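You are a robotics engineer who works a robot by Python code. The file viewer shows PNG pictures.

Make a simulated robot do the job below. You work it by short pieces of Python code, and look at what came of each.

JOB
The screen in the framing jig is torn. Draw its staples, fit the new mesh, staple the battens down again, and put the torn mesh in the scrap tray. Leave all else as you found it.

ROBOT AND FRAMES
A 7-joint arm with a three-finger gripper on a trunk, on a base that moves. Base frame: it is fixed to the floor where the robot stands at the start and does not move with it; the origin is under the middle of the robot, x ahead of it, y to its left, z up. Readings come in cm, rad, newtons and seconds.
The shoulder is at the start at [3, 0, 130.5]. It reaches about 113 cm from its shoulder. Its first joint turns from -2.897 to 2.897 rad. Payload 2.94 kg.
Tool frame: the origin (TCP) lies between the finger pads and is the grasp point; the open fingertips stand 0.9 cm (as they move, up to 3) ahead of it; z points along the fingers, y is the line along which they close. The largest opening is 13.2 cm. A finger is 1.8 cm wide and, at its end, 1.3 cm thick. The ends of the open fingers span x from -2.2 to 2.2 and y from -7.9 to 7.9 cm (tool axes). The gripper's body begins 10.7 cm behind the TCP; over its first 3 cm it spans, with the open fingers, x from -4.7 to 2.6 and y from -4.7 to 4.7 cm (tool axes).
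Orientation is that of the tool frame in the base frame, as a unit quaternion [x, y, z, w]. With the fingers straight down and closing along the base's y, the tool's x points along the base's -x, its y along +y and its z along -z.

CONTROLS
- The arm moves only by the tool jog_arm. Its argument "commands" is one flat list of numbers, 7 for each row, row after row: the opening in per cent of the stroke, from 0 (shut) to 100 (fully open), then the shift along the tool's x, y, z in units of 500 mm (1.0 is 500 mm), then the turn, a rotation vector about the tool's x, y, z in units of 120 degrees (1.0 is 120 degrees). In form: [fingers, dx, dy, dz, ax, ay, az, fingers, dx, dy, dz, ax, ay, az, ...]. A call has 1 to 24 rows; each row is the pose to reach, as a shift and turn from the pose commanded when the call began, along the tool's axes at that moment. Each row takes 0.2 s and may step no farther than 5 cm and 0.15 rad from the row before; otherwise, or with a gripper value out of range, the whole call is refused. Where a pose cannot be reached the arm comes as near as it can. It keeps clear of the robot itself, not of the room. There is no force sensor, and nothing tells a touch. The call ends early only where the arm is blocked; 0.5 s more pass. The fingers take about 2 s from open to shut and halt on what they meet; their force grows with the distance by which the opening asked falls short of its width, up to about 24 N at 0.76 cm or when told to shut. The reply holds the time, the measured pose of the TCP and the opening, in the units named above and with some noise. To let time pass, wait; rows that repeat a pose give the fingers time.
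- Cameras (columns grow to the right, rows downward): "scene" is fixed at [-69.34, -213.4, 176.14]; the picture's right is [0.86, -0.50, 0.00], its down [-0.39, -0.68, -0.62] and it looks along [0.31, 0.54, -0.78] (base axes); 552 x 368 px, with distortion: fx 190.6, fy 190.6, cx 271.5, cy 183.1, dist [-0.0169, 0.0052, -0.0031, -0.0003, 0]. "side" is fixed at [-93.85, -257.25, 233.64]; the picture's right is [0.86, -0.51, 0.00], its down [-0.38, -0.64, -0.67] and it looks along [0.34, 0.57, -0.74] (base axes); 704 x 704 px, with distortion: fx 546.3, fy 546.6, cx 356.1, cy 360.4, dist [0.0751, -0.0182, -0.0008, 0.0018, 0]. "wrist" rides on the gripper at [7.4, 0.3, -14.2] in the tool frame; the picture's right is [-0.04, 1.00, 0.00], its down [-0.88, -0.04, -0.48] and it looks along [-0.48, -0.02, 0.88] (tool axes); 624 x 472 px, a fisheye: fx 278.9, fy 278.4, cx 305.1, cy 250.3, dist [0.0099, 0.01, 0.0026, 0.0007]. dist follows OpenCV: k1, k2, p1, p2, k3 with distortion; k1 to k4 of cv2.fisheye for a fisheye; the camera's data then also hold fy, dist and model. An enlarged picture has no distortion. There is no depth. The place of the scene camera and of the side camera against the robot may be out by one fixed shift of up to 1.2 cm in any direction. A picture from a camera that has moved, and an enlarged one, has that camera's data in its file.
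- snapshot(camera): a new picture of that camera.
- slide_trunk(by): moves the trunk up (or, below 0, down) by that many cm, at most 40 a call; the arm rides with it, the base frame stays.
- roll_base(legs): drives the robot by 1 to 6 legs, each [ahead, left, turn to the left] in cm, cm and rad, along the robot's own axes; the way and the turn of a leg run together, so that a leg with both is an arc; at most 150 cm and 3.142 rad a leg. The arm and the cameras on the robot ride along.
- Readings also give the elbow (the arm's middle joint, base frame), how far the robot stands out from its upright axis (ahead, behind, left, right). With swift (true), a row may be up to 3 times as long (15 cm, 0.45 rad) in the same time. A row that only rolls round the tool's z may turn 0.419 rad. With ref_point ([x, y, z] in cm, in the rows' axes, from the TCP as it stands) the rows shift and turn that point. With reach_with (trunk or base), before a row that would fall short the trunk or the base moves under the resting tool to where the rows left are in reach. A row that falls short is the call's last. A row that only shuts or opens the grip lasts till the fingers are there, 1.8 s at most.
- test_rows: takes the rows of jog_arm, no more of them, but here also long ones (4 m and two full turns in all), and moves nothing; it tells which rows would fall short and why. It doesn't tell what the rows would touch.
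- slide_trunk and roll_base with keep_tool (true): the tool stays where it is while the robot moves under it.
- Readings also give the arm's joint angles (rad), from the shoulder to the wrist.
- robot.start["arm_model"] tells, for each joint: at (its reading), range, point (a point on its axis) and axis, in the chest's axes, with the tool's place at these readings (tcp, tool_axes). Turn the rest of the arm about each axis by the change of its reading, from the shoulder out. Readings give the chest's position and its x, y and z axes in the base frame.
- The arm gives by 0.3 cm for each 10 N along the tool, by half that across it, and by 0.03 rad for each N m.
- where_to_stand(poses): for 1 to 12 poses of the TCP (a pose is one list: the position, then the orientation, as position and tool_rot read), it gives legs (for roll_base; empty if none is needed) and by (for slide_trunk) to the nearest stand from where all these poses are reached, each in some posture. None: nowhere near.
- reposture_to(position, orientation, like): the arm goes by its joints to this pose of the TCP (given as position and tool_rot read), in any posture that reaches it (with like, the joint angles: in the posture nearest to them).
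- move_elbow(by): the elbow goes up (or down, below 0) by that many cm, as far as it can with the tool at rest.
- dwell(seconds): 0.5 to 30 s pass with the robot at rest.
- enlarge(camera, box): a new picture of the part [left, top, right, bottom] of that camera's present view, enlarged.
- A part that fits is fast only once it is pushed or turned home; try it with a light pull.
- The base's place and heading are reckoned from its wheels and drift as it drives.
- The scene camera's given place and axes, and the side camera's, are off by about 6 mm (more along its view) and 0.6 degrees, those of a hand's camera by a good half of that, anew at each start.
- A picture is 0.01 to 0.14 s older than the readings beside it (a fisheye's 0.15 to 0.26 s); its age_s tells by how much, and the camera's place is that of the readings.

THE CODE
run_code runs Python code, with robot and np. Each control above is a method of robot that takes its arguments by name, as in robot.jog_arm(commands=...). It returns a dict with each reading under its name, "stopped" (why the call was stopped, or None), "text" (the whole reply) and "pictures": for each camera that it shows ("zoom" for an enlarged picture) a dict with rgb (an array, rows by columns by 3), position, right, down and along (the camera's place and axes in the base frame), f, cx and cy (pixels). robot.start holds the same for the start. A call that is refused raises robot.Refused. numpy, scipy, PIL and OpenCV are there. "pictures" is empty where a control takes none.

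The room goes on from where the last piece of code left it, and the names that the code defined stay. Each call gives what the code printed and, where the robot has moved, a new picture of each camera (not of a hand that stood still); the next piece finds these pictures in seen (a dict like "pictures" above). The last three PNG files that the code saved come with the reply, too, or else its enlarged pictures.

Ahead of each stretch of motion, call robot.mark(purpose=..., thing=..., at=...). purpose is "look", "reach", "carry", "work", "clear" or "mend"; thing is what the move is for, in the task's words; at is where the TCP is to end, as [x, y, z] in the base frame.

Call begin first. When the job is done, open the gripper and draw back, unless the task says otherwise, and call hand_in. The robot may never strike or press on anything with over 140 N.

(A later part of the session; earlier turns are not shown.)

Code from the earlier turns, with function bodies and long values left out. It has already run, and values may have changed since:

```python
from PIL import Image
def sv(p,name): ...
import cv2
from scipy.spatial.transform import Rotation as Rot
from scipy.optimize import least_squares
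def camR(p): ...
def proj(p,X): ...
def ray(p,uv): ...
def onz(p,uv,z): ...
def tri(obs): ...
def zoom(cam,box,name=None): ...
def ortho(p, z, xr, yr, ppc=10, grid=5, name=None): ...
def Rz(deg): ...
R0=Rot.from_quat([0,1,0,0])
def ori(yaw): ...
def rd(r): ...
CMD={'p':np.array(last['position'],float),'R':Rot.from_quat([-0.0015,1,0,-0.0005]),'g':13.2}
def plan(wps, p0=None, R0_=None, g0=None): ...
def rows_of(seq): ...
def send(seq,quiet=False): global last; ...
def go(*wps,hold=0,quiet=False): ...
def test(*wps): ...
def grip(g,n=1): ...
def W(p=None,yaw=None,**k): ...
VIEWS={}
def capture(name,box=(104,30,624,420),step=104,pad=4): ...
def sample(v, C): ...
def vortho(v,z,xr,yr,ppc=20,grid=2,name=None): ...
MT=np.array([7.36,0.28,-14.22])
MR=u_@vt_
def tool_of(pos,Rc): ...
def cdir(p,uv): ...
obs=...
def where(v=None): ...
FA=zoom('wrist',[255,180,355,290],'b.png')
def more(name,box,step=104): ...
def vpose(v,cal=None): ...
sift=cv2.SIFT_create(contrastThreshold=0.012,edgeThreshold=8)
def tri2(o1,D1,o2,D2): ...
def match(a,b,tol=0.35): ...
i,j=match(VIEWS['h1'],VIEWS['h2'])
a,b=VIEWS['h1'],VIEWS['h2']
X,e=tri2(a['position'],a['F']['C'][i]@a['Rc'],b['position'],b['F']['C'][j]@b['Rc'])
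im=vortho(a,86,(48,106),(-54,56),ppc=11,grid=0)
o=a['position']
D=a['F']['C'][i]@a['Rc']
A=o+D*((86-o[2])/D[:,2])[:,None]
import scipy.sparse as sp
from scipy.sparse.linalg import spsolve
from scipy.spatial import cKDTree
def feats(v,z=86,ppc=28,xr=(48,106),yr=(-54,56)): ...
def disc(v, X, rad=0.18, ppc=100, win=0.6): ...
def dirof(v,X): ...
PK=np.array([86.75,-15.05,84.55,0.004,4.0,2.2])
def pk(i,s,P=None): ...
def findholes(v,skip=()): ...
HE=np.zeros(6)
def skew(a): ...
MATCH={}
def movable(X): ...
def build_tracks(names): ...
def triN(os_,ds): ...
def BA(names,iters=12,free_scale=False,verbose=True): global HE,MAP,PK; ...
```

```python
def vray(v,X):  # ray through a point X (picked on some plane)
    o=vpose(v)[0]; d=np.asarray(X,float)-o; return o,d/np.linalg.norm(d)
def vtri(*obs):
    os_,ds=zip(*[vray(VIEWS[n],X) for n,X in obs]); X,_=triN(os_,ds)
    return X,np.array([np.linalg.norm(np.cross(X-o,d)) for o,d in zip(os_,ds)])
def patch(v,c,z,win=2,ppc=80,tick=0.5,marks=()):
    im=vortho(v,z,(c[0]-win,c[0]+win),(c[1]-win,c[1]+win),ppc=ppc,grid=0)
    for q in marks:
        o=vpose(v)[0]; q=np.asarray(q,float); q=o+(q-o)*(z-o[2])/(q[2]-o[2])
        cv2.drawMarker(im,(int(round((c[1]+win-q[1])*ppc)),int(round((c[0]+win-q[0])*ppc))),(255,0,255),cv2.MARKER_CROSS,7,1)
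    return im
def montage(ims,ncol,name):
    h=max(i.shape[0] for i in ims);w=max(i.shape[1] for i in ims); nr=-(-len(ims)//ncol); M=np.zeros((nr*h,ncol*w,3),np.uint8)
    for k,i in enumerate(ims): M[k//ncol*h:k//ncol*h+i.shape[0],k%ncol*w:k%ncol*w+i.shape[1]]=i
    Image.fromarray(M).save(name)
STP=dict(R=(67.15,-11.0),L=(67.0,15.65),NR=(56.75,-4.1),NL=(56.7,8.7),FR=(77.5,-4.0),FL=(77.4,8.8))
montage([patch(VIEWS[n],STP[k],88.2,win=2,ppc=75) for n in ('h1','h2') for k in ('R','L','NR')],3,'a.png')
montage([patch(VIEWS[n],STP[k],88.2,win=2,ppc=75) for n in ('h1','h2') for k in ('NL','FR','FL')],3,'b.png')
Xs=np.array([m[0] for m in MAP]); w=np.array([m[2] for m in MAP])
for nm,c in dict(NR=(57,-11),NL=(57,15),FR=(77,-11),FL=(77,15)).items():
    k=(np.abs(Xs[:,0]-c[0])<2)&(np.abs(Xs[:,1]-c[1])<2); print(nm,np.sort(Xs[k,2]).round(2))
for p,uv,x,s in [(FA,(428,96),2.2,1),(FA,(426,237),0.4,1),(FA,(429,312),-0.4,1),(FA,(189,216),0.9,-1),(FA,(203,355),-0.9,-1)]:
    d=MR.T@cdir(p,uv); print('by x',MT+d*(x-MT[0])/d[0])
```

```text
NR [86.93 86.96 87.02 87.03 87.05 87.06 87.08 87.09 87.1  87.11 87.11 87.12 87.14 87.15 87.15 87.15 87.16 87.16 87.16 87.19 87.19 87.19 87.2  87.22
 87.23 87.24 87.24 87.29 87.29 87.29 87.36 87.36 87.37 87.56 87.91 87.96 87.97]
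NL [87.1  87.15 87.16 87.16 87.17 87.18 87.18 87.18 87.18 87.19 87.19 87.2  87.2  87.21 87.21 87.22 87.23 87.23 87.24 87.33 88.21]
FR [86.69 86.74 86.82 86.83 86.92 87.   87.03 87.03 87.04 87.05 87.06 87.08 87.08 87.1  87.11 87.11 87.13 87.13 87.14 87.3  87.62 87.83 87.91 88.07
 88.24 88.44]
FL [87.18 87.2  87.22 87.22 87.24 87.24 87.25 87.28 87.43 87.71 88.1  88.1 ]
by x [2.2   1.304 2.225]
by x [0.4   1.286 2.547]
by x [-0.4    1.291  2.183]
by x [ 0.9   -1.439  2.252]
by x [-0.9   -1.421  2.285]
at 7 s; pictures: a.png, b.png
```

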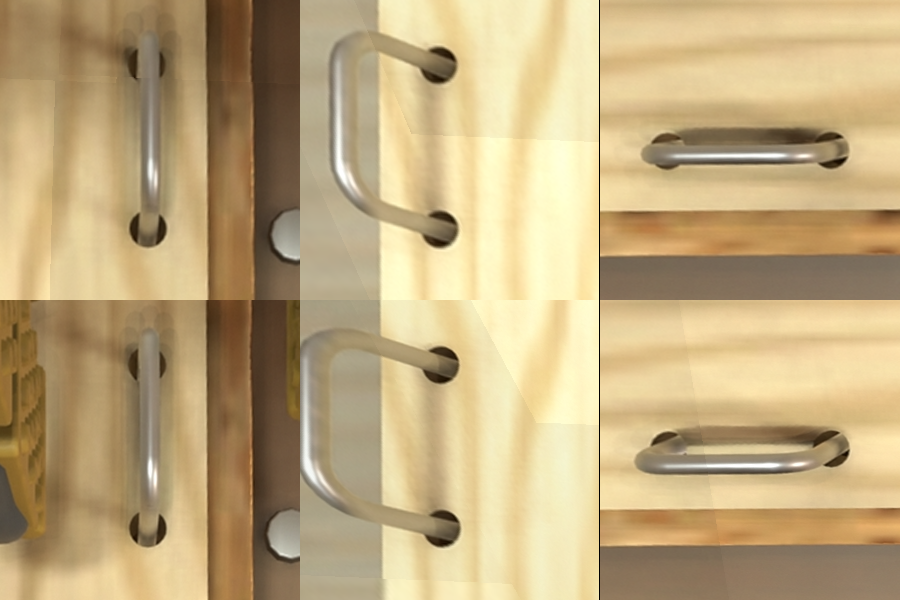

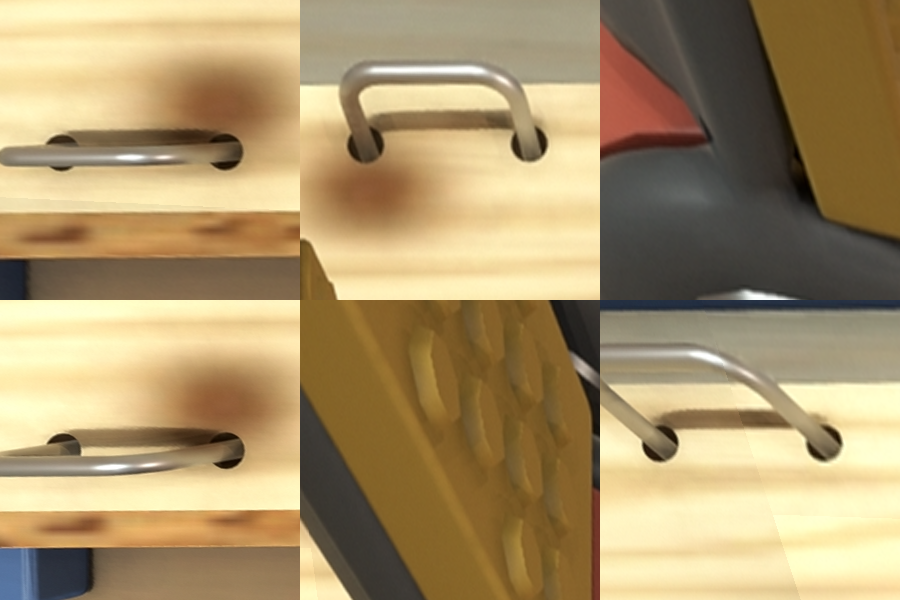

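```python
# fingertip observations (camera directions) from h1 and h2
FA1=dict(f=None)
def tipdirs_tool(v,ztip,s,x,g):  # helper: expected direction
    pass
TIP=[]
for p,uv,x,s,g,key in [(o[0],o[1],o[2],o[3],9.0,0) for o in obs]+[(FA,(428,96),2.2,1,2.62,1),(FA,(429,312),-0.4,1,2.62,1),(FA,(189,216),0.9,-1,2.62,1),(FA,(203,355),-0.9,-1,2.62,1)]:
    c=cdir(p,uv); TIP.append((c/np.linalg.norm(c),x,s,g,key))
def fitmount(verbose=True):
    global MRc,MTc
    MRc=Rot.from_rotvec(HE[3:]).as_matrix()@MR
    def f(q):
        r=[]
        for c,x,s,g,key in TIP:
            X=np.array([x,s*(g/2+q[5]),q[3+key]]); d=MRc@(X-q[:3]); r+=list(np.cross(d,c))
        return np.r_[np.array(r)/0.02,(q[:3]-MT-MR.T@HE[:3])/0.15,(q[5]-0.05)/0.05]
    q=least_squares(f,np.r_[MT,1.8,2.2,0.05]).x; MTc=q[:3]
    if verbose: print('mount',q,np.abs(f(q)).max()*0.02)
fitmount()
def toolpose(v):
    o,Rc=vpose(v); Rt=Rc.T@MRc; return o-Rt@MTc,Rot.from_matrix(Rt)
for n in ('h1','h2'):
    a,b=toolpose(VIEWS[n]); print(n,a,(b*R0.inv()).as_rotvec(),'cmd',VIEWS[n]['cmd'][0])
def px2(c,uv,win=2,ppc=75,z=88.2): return np.array([c[0]+win-(uv[1]%300)/ppc,c[1]+win-(uv[0]%300)/ppc,z])
HOLES=dict(R=[px2(STP['R'],(147,63)),px2(STP['R'],(148,229))],L=[px2(STP['L'],(438,65)),px2(STP['L'],(440,229))],
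 NR=[px2(STP['NR'],(666,151)),px2(STP['NR'],(831,150))],NL=[px2(STP['NL'],(61,153)),px2(STP['NL'],(225,152))],
 FR=[px2(STP['FR'],(365,145)),px2(STP['FR'],(530,144))],FL=[px2(STP['FL'],(660,443)),px2(STP['FL'],(824,442))])
for k,h in HOLES.items(): print(k,(h[0]+h[1])/2,np.linalg.norm(h[0]-h[1]))
```

```text
mount [  7.306   0.496 -14.218   1.709   2.158   0.051] 0.03996401573574637
h1 [ 65.167 -10.662 100.041] [ 0.003 -0.002 -0.001] cmd [ 65.  -10.5 100. ]
h2 [ 67.143 -11.052  93.84 ] [-0.005 -0.    -0.001] cmd [ 67.2 -10.7  93.6]
R [ 67.203 -10.967  88.2  ] 2.213373493611546
L [67.04  15.797 88.2  ] 2.186829262247564
NR [56.743 -4.08  88.2  ] 2.2000404036693912
NL [56.667  8.793 88.2  ] 2.1867073166953306
FR [77.573 -3.967 88.2  ] 2.2000404036693912
FL [77.5    8.907 88.2  ] 2.186707316695329
at 7 s; pictures: none, as the robot has not moved
```

```python
def rebase(v):
    a,b=toolpose(v); CMD['p']=a.copy(); CMD['R']=b
def locate(v,verbose=True,holes=True,skip=()):
    # pose of a view against the map
    if 'F' not in v:
        if 'pose' not in v: v['pose']=(v['position']+v['Rc'].T@HE[:3],Rot.from_rotvec(HE[3:]).as_matrix()@v['Rc'])
        feats(v)
    if holes: findholes(v,skip)
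    o,Rc=vpose(v); o=o.copy();Rc=Rc.copy(); F=v['F']
    mp=[m for m in MAP if m[2]>0.002 and not movable(m[0])]
    XX=np.array([m[0] for m in mp]); C=(XX-o)@Rc.T; C/=np.linalg.norm(C,axis=1)[:,None]
    near=cKDTree(F['C']).query_ball_point(C,0.022); X=[];c=[];sg=[]
    for m,nb in zip(mp,near):
        if not nb: continue
        de=np.array([VIEWS[n]['F']['de'][i] for n,i in m[1]]); s=(F['de'][nb]@de.T).max(1); k=s.argmax()
        if s[k]>0.93: X.append(m[0]);c.append(F['C'][nb[k]]);sg.append(0.0005)
    nf=len(X)
    for key,h in v.get('H',{}).items(): X.append(pk(*key));c.append(h[0]);sg.append(0.00025 if key[0]<6 else 0.0005)
    X=np.array(X);c=np.array(c);sg=np.array(sg)
    e1=np.cross(c,[0,1,0.01]);e1/=np.linalg.norm(e1,axis=1)[:,None];E=np.stack([e1,np.cross(c,e1)],1)
    o0=v['position']+v['Rc'].T@HE[:3];Rc0=Rot.from_rotvec(HE[3:]).as_matrix()@v['Rc']
    for it in range(25):
        q=(X-o)@Rc.T;L=np.linalg.norm(q,axis=1);u=q/L[:,None];res=np.einsum('nij,nj->ni',E,u);rn=np.linalg.norm(res,axis=1)
        w=1/np.sqrt(1+(rn/max(0.0006,0.01*0.7**it))**2)/sg
        J=np.concatenate([-(E@Rc)/L[:,None,None],np.cross(u[:,None,:],E)],2)*w[:,None,None]
        s=np.r_[[0.12]*3,[0.003]*3]; J=np.vstack([J.reshape(-1,6),np.diag(1/s)]); r=np.r_[(res*w[:,None]).ravel(),np.r_[o-o0,Rot.from_matrix(Rc@Rc0.T).as_rotvec()]/s]
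        dx=np.linalg.lstsq(J,-r,rcond=None)[0];o+=dx[:3];Rc=Rot.from_rotvec(dx[3:]).as_matrix()@Rc
    v['pose']=(o,Rc); a,b=toolpose(v)
    if verbose: print('loc: n',nf,'inl',(rn[:nf]<0.001).sum(),'holes',len(X)-nf,'med %.5f'%np.median(rn),'TCP',a,'cmd err',a-v['cmd'][0],'rot err',(b*v['cmd'][1].inv()).as_rotvec(),'vs reading',o-o0)
    return a,b
def look(name,box=(40,30,600,400),step=125,**k):
    v=capture(name,box,step); locate(v,**k); return v
rebase(VIEWS['h2'])
go(W([67.2,-10.97,90.6],0.3,g=1.4,v=2))
v=look('gR0')
FA=zoom('wrist',[265,190,345,280],'a.png')
FS=zoom('side',[362,115,402,155],'b.png')
```

```text
t 7.8 rows 4 meas [ 67.08 -10.79  90.3 ] err [-0.12  0.18 -0.3 ] rot err [ 0.002 -0.002  0.003] g 1.36
gR0 15 tiles 28.0 s
loc: n 210 inl 154 holes 10 med 0.00049 TCP [ 67.139 -11.023  90.747] cmd err [-0.061 -0.053  0.147] rot err [0.002 0.001 0.002] vs reading [-0.052 -0.066  0.322]
at 8 s; pictures: scene, wrist, side, a.png, b.png
```

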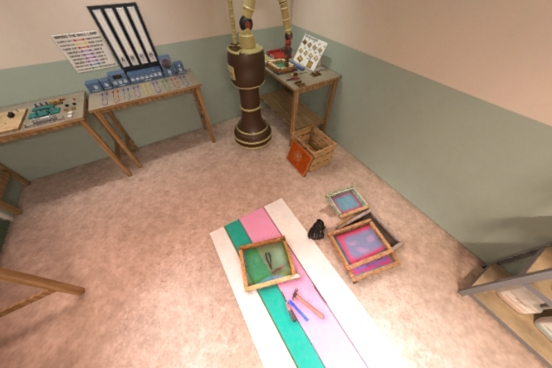

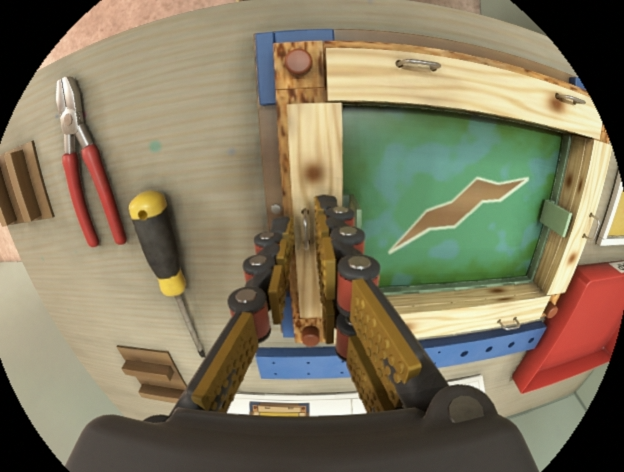

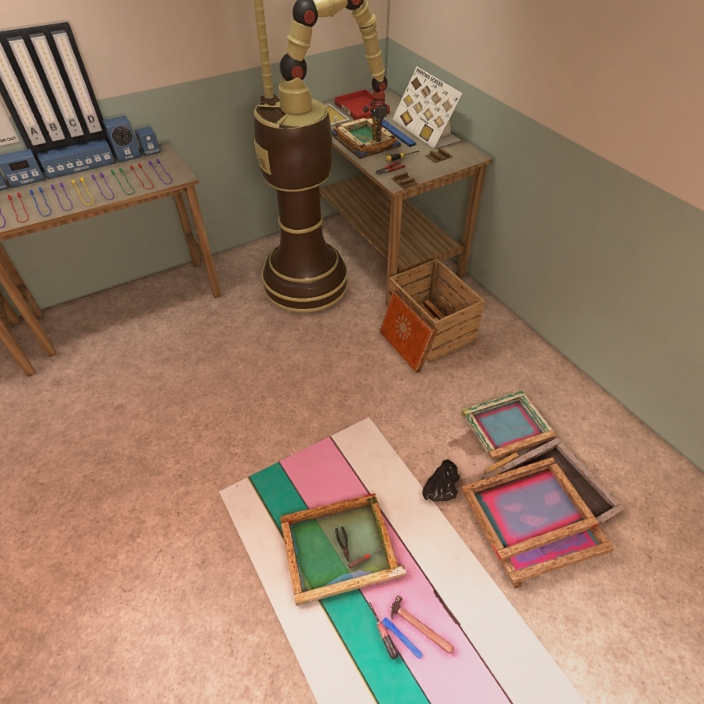

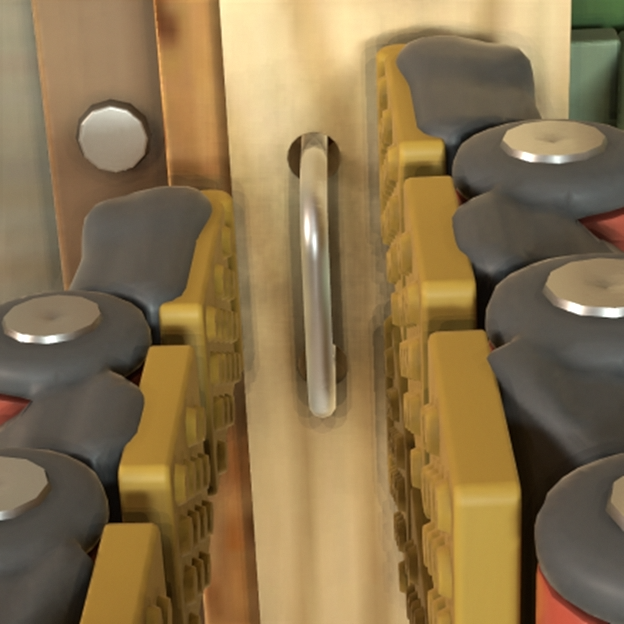

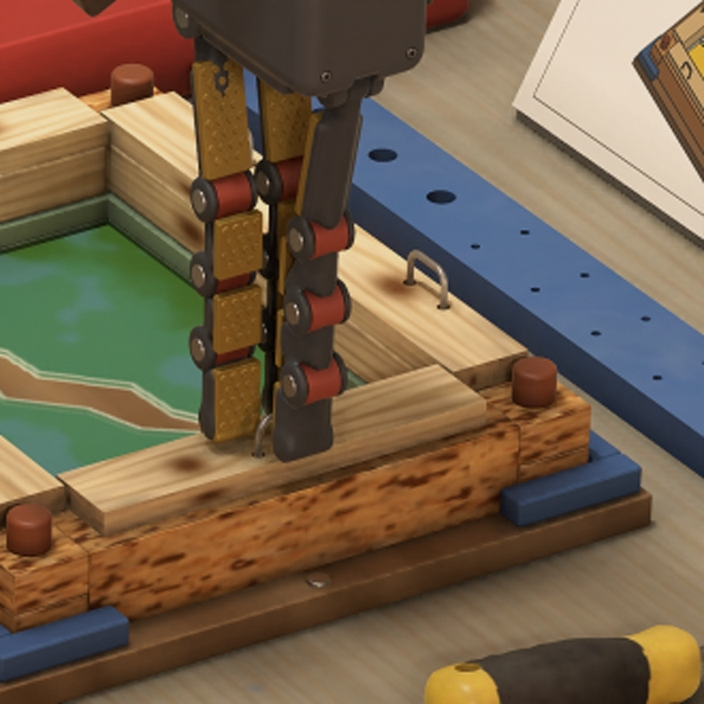

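```python
print([t['age_s'] for t in v['tiles']][:5])
last=robot.dwell(seconds=0.5); print(last['clock'],last['position'],last['tool_rot'])
v=look('gR0b')
print([t['age_s'] for t in v['tiles']][:5])
```

```text
[0.208, 0.208, 0.208, 0.208, 0.208]
8.3 [67.13, -10.78, 90.35] [-0.004, 1.0, 0.001, 0.001]
gR0b 15 tiles 24.8 s
loc: n 202 inl 141 holes 11 med 0.00048 TCP [ 67.169 -10.993  90.503] cmd err [-0.031 -0.023 -0.097] rot err [ 0.002 -0.002  0.002] vs reading [-0.078 -0.053  0.021]
[0.218, 0.218, 0.218, 0.218, 0.218]
at 8 s; pictures: scene, wrist, side, 120_zoom.png, 121_zoom.png, 122_zoom.png
```

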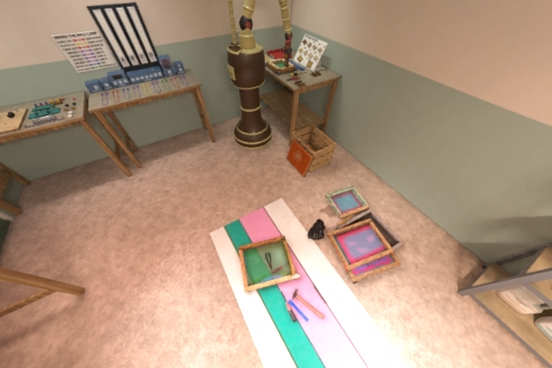

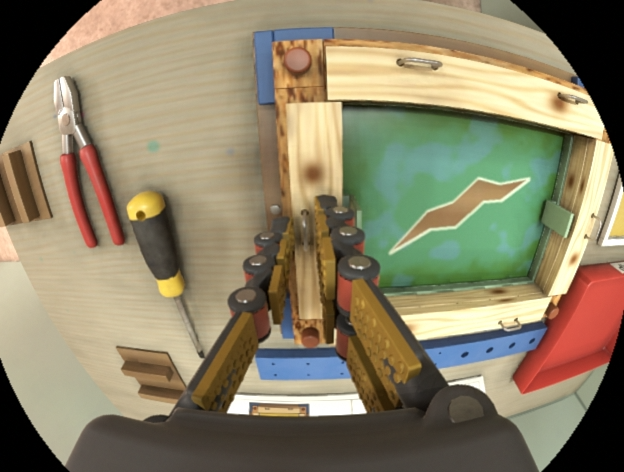

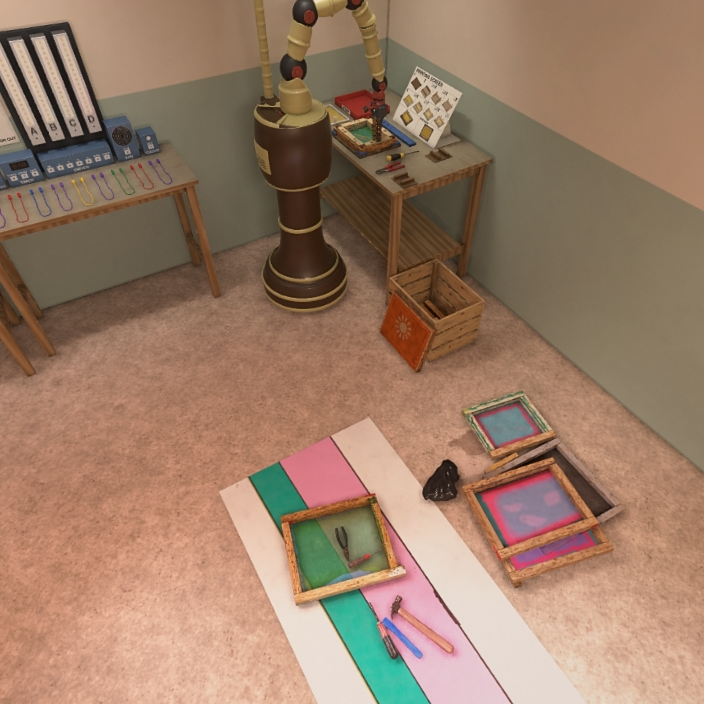

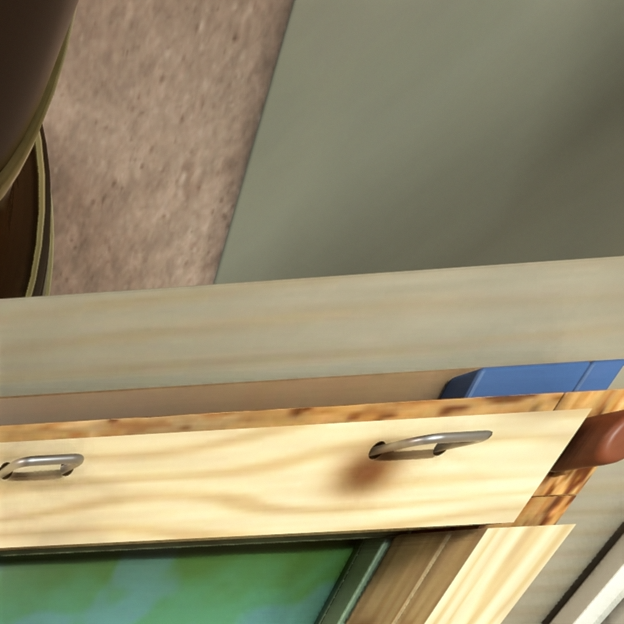

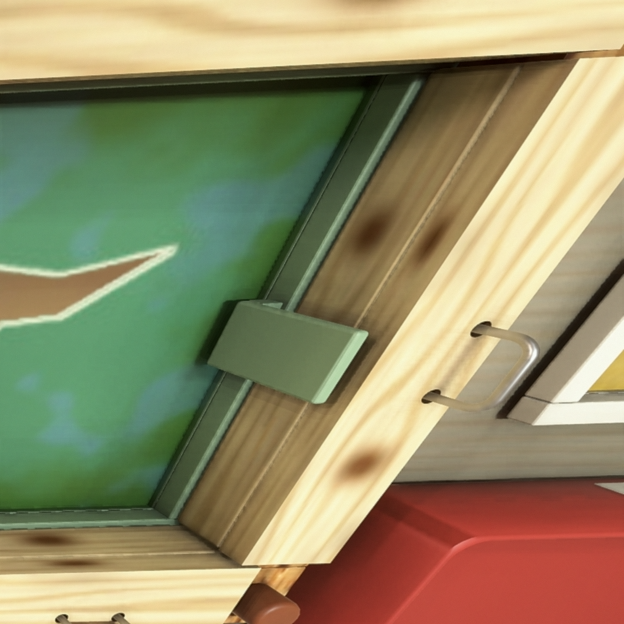

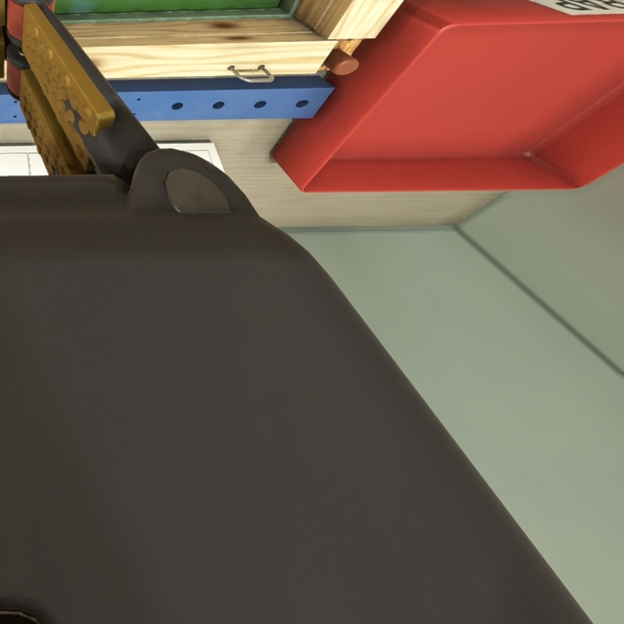

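```python
import inspect
for n in ('h1','h2','gR0'): VIEWS[n]['sig']=(0.3,0.006)
def BA(names,iters=12,free_scale=False,verbose=True):
    global PK,HE,MAP
    tr=build_tracks(names); idx={n:k for k,n in enumerate(names)}; nv=len(names)
    O=np.array([vpose(VIEWS[n])[0] for n in names]); RC=np.array([vpose(VIEWS[n])[1] for n in names])
    Xs=[];ov=[];op=[];oc=[];keep=[]
    for t in tr:
        cs=[VIEWS[n]['F']['C'][i] for n,i in t]; ks=[idx[n] for n,_ in t]
        X,w=triN(O[ks],[RC[k].T@c for k,c in zip(ks,cs)])
        if w<5e-4 or not(81.5<X[2]<100): continue
        if any(onhand(VIEWS[n],X) for n,_ in t): continue
        for k,c in zip(ks,cs): ov.append(k);op.append(len(Xs));oc.append(c)
        Xs.append(X);keep.append(t)
    Xs=np.array(Xs);ov=np.array(ov);op=np.array(op);oc=np.array(oc); n0=6*nv+12
    def basis(c):
        e1=np.cross(c,[0,1,0.01]);e1/=np.linalg.norm(e1,axis=1)[:,None]; return np.stack([e1,np.cross(c,e1)],1)
    E=basis(oc)
    hv=[(idx[n],k,h[0]) for n in names for k,h in VIEWS[n].get('H',{}).items()]
    hE=basis(np.array([h[2] for h in hv])); P=PK.copy(); he=HE.copy()
    for it in range(iters):
        c=np.einsum('nij,nj->ni',RC[ov],Xs[op]-O[ov]); L=np.linalg.norm(c,axis=1); u=c/L[:,None]
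        res=np.einsum('nij,nj->ni',E,u); sg=0.0005; rn=np.linalg.norm(res,axis=1)
        cs=max(1.0,5*0.6**it)*sg; w=1/np.sqrt(1+(rn/cs)**2)/sg
        JX=np.einsum('nij,njk->nik',E,RC[ov])/L[:,None,None]; JR=np.cross(u[:,None,:],E)
        rows=[];cols=[];vals=[]; n=len(ov); ri=np.arange(2*n).reshape(n,2)
        for J,cb in ((-JX,6*ov),(JR,6*ov+3),(JX,n0+3*op)):
            rows.append(np.repeat(ri[:,:,None],3,2).ravel());cols.append(np.broadcast_to(cb[:,None,None]+np.arange(3),(n,2,3)).ravel());vals.append((J*w[:,None,None]).ravel())
        J1=sp.csr_matrix((np.concatenate(vals),(np.concatenate(rows),np.concatenate(cols))),shape=(2*n,n0+3*len(Xs))); r1=(res*w[:,None]).ravel()
        D=[];r2=[];hres=[]
        for (k,key,cd),e in zip(hv,hE):
            X=pk(*key,P);c=RC[k]@(X-O[k]);Lh=np.linalg.norm(c);uu=c/Lh; rr=e@uu; hres.append(np.linalg.norm(rr)*Lh); s=(0.00025 if key[0]<6 else 0.0005)*np.sqrt(1+(np.linalg.norm(rr)/max(0.0008,0.008*0.6**it))**2)
            row=np.zeros((2,n0));jx=e@RC[k]/Lh;row[:,6*k:6*k+3]=-jx;row[:,6*k+3:6*k+6]=np.cross(uu,e)
            row[:,6*nv:6*nv+6]=jx@np.array([(pk(*key,P+1e-5*np.eye(6)[q])-X)/1e-5 for q in range(6)]).T
            D.append(row/s);r2.append(rr/s)
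        pri=[]
        for k,nm in enumerate(names):
            v=VIEWS[nm]; row=np.zeros((6,n0)); row[:3,6*k:6*k+3]=np.eye(3);row[:3,6*nv+6:6*nv+9]=-v['Rc'].T;row[3:,6*k+3:6*k+6]=np.eye(3);row[3:,6*nv+9:6*nv+12]=-np.eye(3)
            rr=np.r_[O[k]-v['position']-v['Rc'].T@he[:3],Rot.from_matrix(RC[k]@v['Rc'].T).as_rotvec()-he[3:]]; pri.append(rr); sg_=v.get('sig',(0.08,0.002)); s=np.r_[[sg_[0]]*3,[sg_[1]]*3]
            D.append(row/s[:,None]);r2.append(rr/s)
        row=np.zeros((8,n0));row[:6,6*nv+6:]=np.eye(6);row[6,6*nv+4]=1;row[7,6*nv+5]=1;s=np.r_[[0.15]*3,[0.005]*3,0.3 if free_scale else 0.001,0.05]
        D.append(row/s[:,None]);r2.append(np.r_[he,P[4]-4,P[5]-2.2]/s)
        if ANCHOR is not None:
            row=np.zeros((4,n0)); row[:,6*nv:6*nv+4]=np.eye(4); s=np.array([1e-3,1e-3,1e-3,1e-5]); D.append(row/s[:,None]); r2.append((P[:4]-ANCHOR)/s)
        D=np.vstack(D); J=sp.vstack([J1,sp.hstack([sp.csr_matrix(D),sp.csr_matrix((len(D),3*len(Xs)))])]).tocsr(); r=np.r_[r1,np.concatenate(r2)]
        H=(J.T@J).tocsr(); g=-J.T@r; A=H[:n0,:n0].toarray(); B=H[:n0,n0:]; Cb=H[n0:,n0:].tobsr((3,3)); Cb.sort_indices()
        Ci=sp.bsr_matrix((np.linalg.inv(Cb.data+1e-2*np.eye(3)),Cb.indices,Cb.indptr),shape=Cb.shape).tocsr(); BC=B@Ci
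        d0=np.linalg.solve(A-(BC@B.T).toarray(),g[:n0]-BC@g[n0:]); dx=np.r_[d0,Ci@(g[n0:]-B.T@d0)]
        for k in range(nv): O[k]+=dx[6*k:6*k+3];RC[k]=Rot.from_rotvec(dx[6*k+3:6*k+6]).as_matrix()@RC[k]
        P+=dx[6*nv:6*nv+6];he+=dx[6*nv+6:n0];Xs+=dx[n0:].reshape(-1,3)
    PK=P;HE=he
    for k,nm in enumerate(names): VIEWS[nm]['pose']=(O[k].copy(),RC[k].copy())
    good=rn<0.001; cnt=np.bincount(op[good],minlength=len(Xs)); MAP=[]
    for q,t in enumerate(keep):
        if cnt[q]>=2 and cnt[q]>=0.7*len(t):
            ks=[idx[n] for n,_ in t]; _,w=triN(O[ks],[(Xs[q]-O[k])/np.linalg.norm(Xs[q]-O[k]) for k in ks]); MAP.append((Xs[q].copy(),t,w))
    if verbose:
        print('tracks',len(Xs),'good',len(MAP),'median res',np.median(rn).round(5),'hole res cm',np.round(np.percentile(hres,[50,90,100]),4));print('PK',PK,'HE',HE)
        for nm,rr in zip(names,pri): print(nm,'prior res',rr)
ANCHOR=None
def onhand(v,X):
    a,b=toolpose(v); q=b.inv().apply(X-a); return abs(q[0])<3 and abs(q[1])<v['g']/2+2.5 and q[2]<2.4
robot.mark(purpose='work',thing='staple of the right batten',at=[67.2,-10.97,90.5])
grip(0,3)
v=look('gR1')
FA=zoom('wrist',[265,190,345,280],'a.png')
FS=zoom('side',[362,115,402,155],'b.png')
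```

```text
t 9.9 rows 3 meas [ 67.11 -10.78  90.36] err [-0.09  0.19 -0.24] rot err [ 0.002 -0.002  0.003] g 0.24
gR1 15 tiles 25.9 s
loc: n 179 inl 106 holes 10 med 0.00073 TCP [ 67.146 -10.974  90.537] cmd err [-0.054 -0.004 -0.063] rot err [ 0.001 -0.001  0.002] vs reading [-0.011  0.051  0.089]
at 10 s; pictures: scene, wrist, side, a.png, b.png
```

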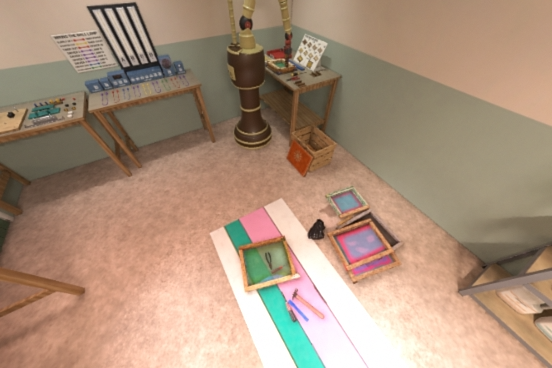

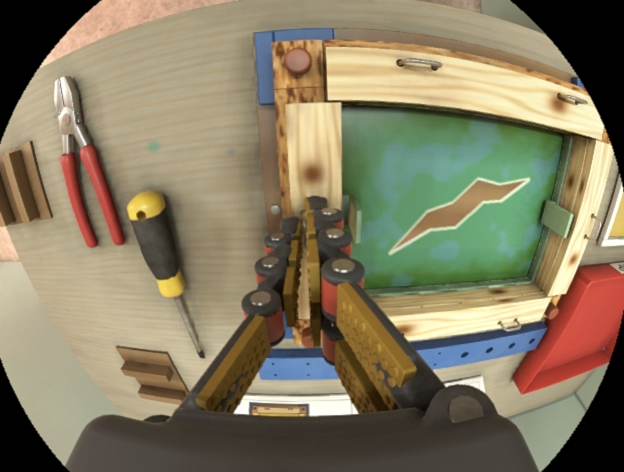

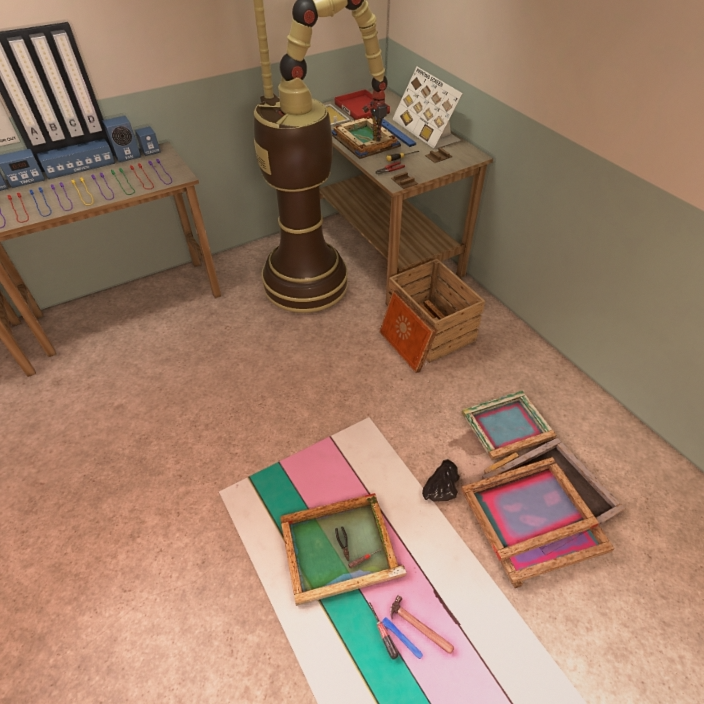

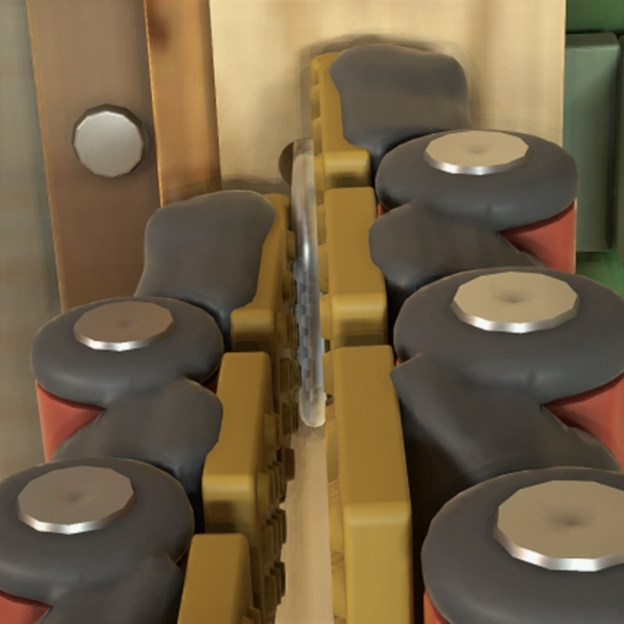

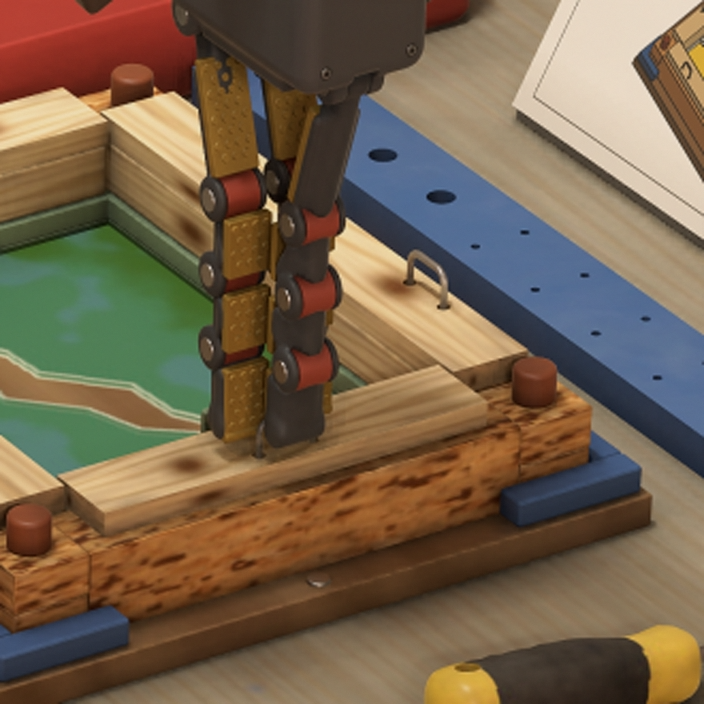

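```python
robot.mark(purpose='work',thing='staple of the right batten',at=[67.2,-10.97,95.1])
go(W(CMD['p']+[0,0,4.5],v=1.0),hold=2)
v=look('gR2')
FB=zoom('wrist',[265,170,345,260],'a.png')
FS=zoom('side',[362,110,402,150],'b.png')
BA(['h1','h2','gR0','gR0b','gR1','gR2']); fitmount()
for n in ['gR0b','gR1','gR2']:
    a,b=toolpose(VIEWS[n]); print(n,a,(b*R0.inv()).as_rotvec(),'cmd',VIEWS[n]['cmd'][0])
```

```text
t 11.6 rows 8 meas [ 67.15 -10.76  94.89] err [-0.05  0.21 -0.21] rot err [-0.002  0.002  0.005] g 0.28
gR2 15 tiles 27.2 s
loc: n 161 inl 89 holes 7 med 0.00061 TCP [ 67.212 -10.971  95.003] cmd err [ 0.012 -0.001 -0.097] rot err [-0.001 -0.002  0.004] vs reading [0.011 0.016 0.117]
tracks 993 good 626 median res 0.00024 hole res cm [0.004 0.01  0.028]
PK [ 86.817 -15.377  84.319   0.006   4.      2.2  ] HE [-0.001  0.     0.     0.001  0.008  0.005]
h1 prior res [-0.053  0.026 -0.227  0.002  0.001  0.   ]
h2 prior res [ 0.079 -0.059  0.001 -0.004 -0.001 -0.   ]
gR0 prior res [-0.02  -0.066  0.25  -0.001 -0.001  0.001]
gR0b prior res [-0.046 -0.051 -0.047 -0.001 -0.001  0.001]
gR1 prior res [ 0.025  0.045  0.024 -0.     0.002  0.   ]
gR2 prior res [ 0.02   0.013  0.021  0.001  0.    -0.001]
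mount [  7.328   0.501 -14.22    1.693   2.14    0.05 ] 0.03934364961286296
gR0b [ 67.188 -11.     90.419] [0.001 0.001 0.007] cmd [ 67.2  -10.97  90.6 ]
gR1 [ 67.168 -10.987  90.454] [0.001 0.001 0.008] cmd [ 67.2  -10.97  90.6 ]
gR2 [ 67.222 -10.977  94.896] [-0.001 -0.001  0.009] cmd [ 67.2  -10.97  95.1 ]
at 12 s; pictures: scene, wrist, side, a.png, b.png
```

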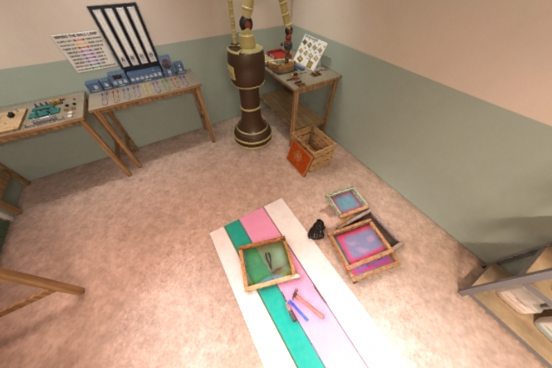

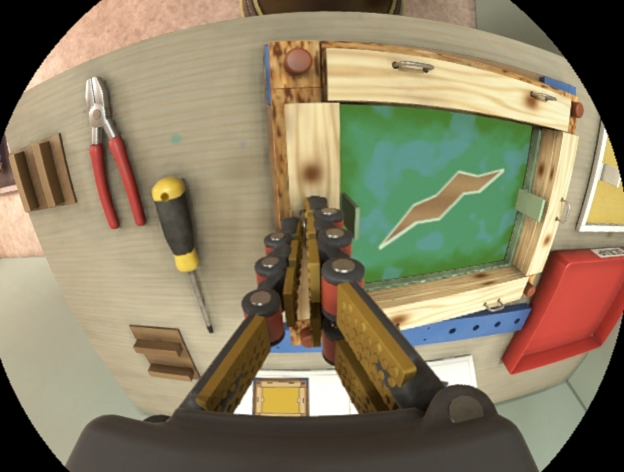

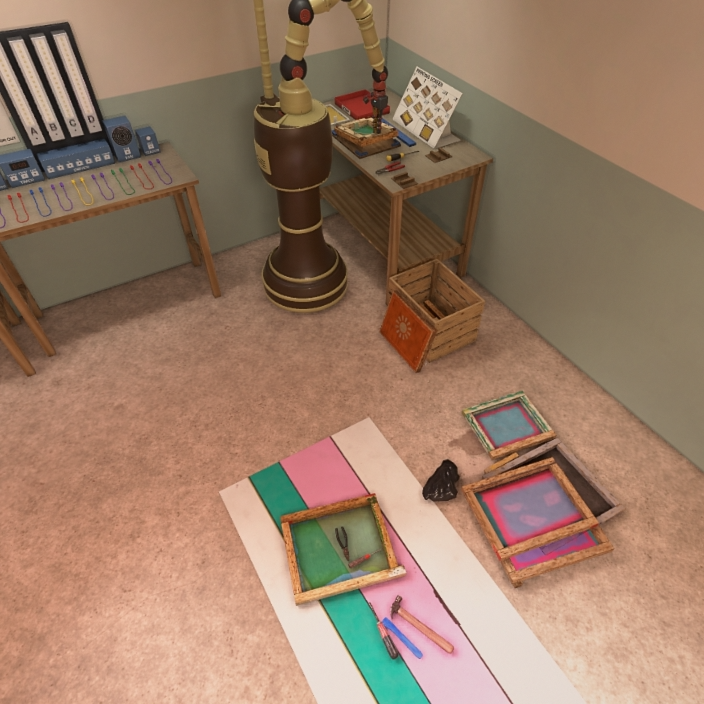

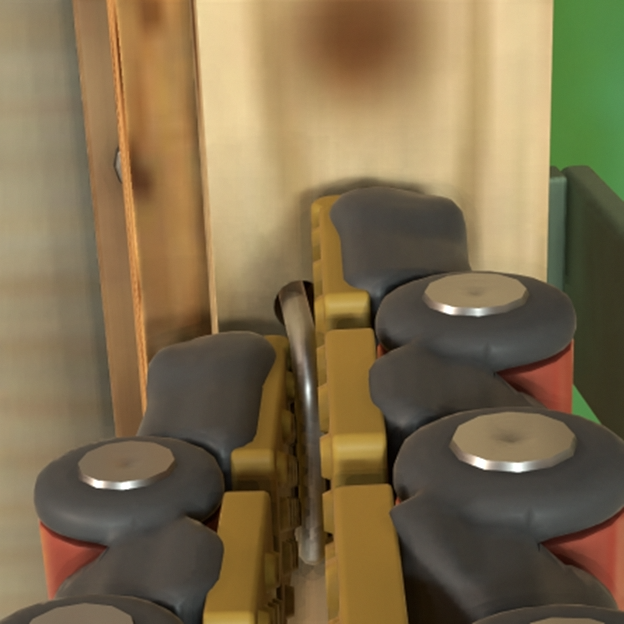

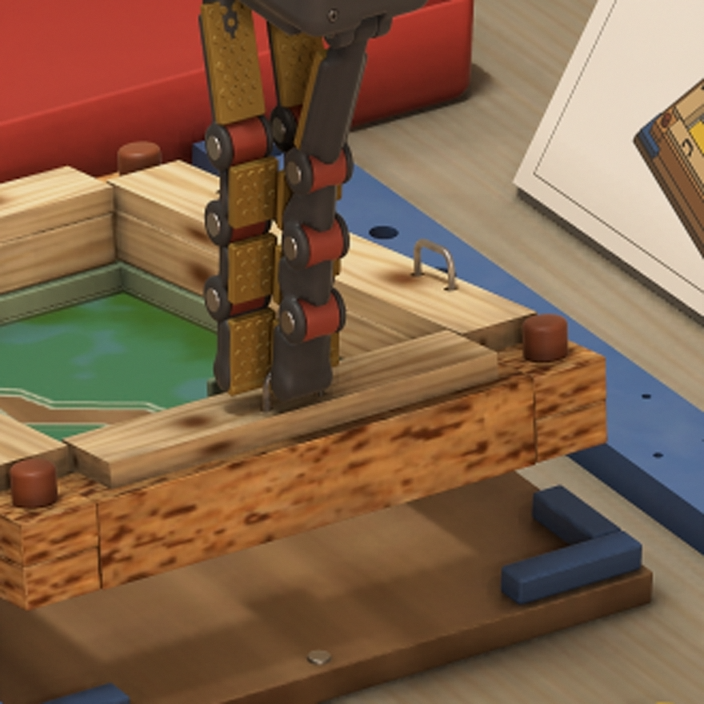

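```python
FS=zoom('side',[328,100,408,170],'a.png')
FS2=zoom('scene',[258,48,308,84],'b.png')
_=vortho(VIEWS['gR2'],83.6,(50,84),(-18,24),ppc=25,name='c.png')
print(last['joint angles'])
```

```text
[0.152, 0.251, 0.808, 1.74, 0.0, 0.335, -0.159]
at 12 s; pictures: a.png, b.png, c.png
```

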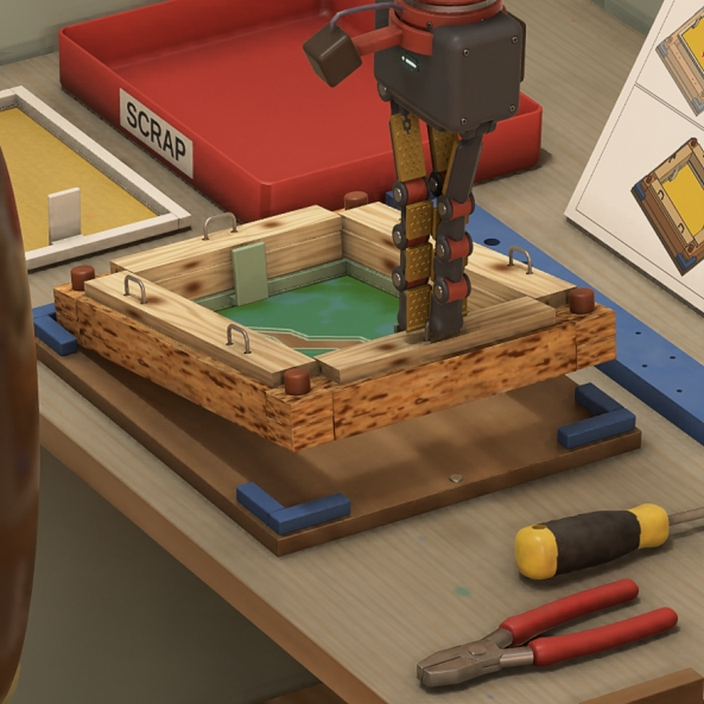

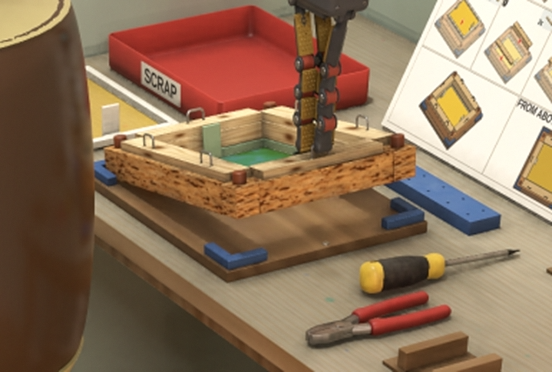

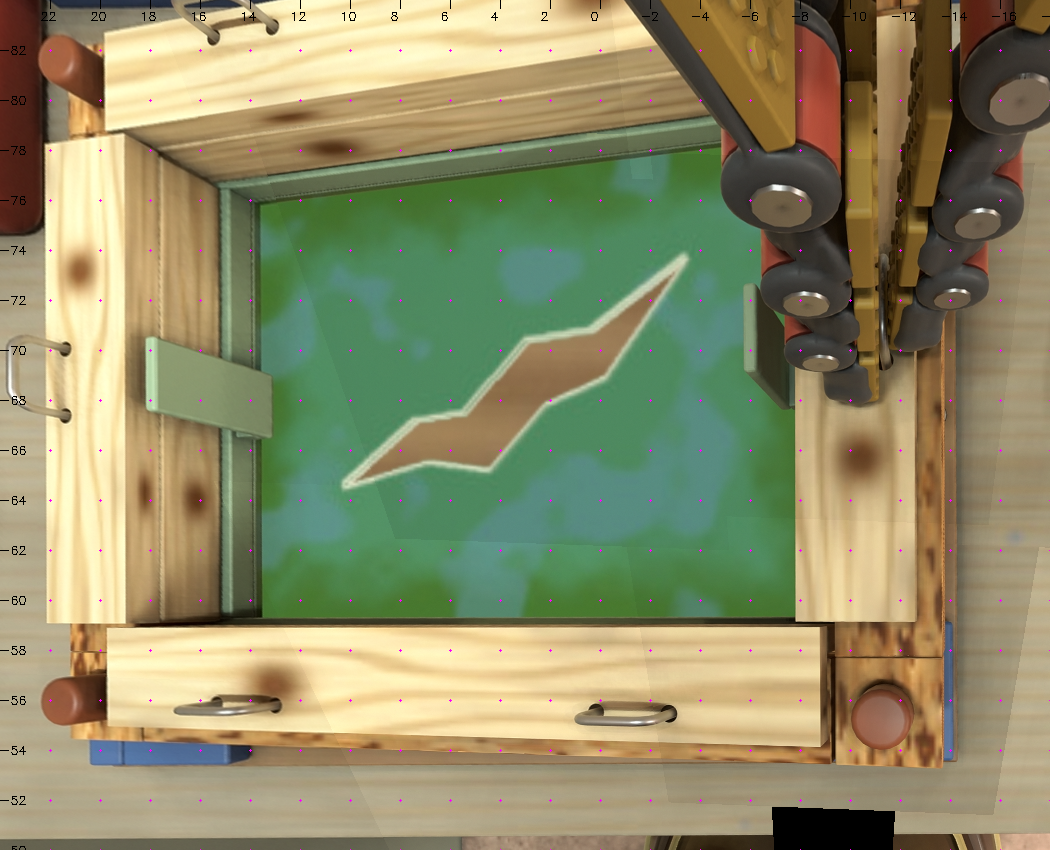

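```python
robot.mark(purpose='mend',thing='screen frame, back down into the jig',at=[67.2,-10.97,90.6])
go(W([67.2,-10.72,91.8],v=0.8,r=0.5),W([67.2,-10.97,90.6],v=0.4),hold=2)
MATCH={k:m for k,m in MATCH.items() if 'gR2' not in k}
BA(['h1','h2','gR0','gR0b','gR1']); fitmount()
v=look('gR3')
FS=zoom('side',[328,100,408,170],'a.png')
FA=zoom('wrist',[265,190,345,280],'b.png')
_=vortho(v,88.15,(52,84),(-16,24),ppc=28,name='c.png')
```

```text
t 13.9 rows 11 meas [ 67.08 -10.78  90.88] err [-0.12  0.19  0.28] rot err [-0.     0.002  0.003] g 0.24
tracks 800 good 564 median res 0.00022 hole res cm [0.004 0.01  0.014]
PK [ 86.834 -15.378  84.334   0.005   4.      2.2  ] HE [-0.     0.     0.     0.001  0.008  0.005]
h1 prior res [-0.036  0.034 -0.196  0.002  0.002 -0.   ]
h2 prior res [ 0.094 -0.052  0.019 -0.004 -0.    -0.   ]
gR0 prior res [-0.011 -0.06   0.259 -0.001 -0.001  0.001]
gR0b prior res [-0.037 -0.044 -0.038 -0.    -0.001  0.   ]
gR1 prior res [0.033 0.05  0.033 0.001 0.002 0.   ]
mount [  7.324   0.5   -14.22    1.695   2.143   0.05 ] 0.03931748931293577
gR3 15 tiles 29.0 s
loc: n 316 inl 152 holes 10 med 0.00100 TCP [ 67.19  -10.955  91.004] cmd err [-0.01   0.015  0.404] rot err [0.    0.    0.001] vs reading [ 0.035 -0.073  0.085]
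at 14 s; pictures: scene, wrist, side, a.png, b.png, c.png
```

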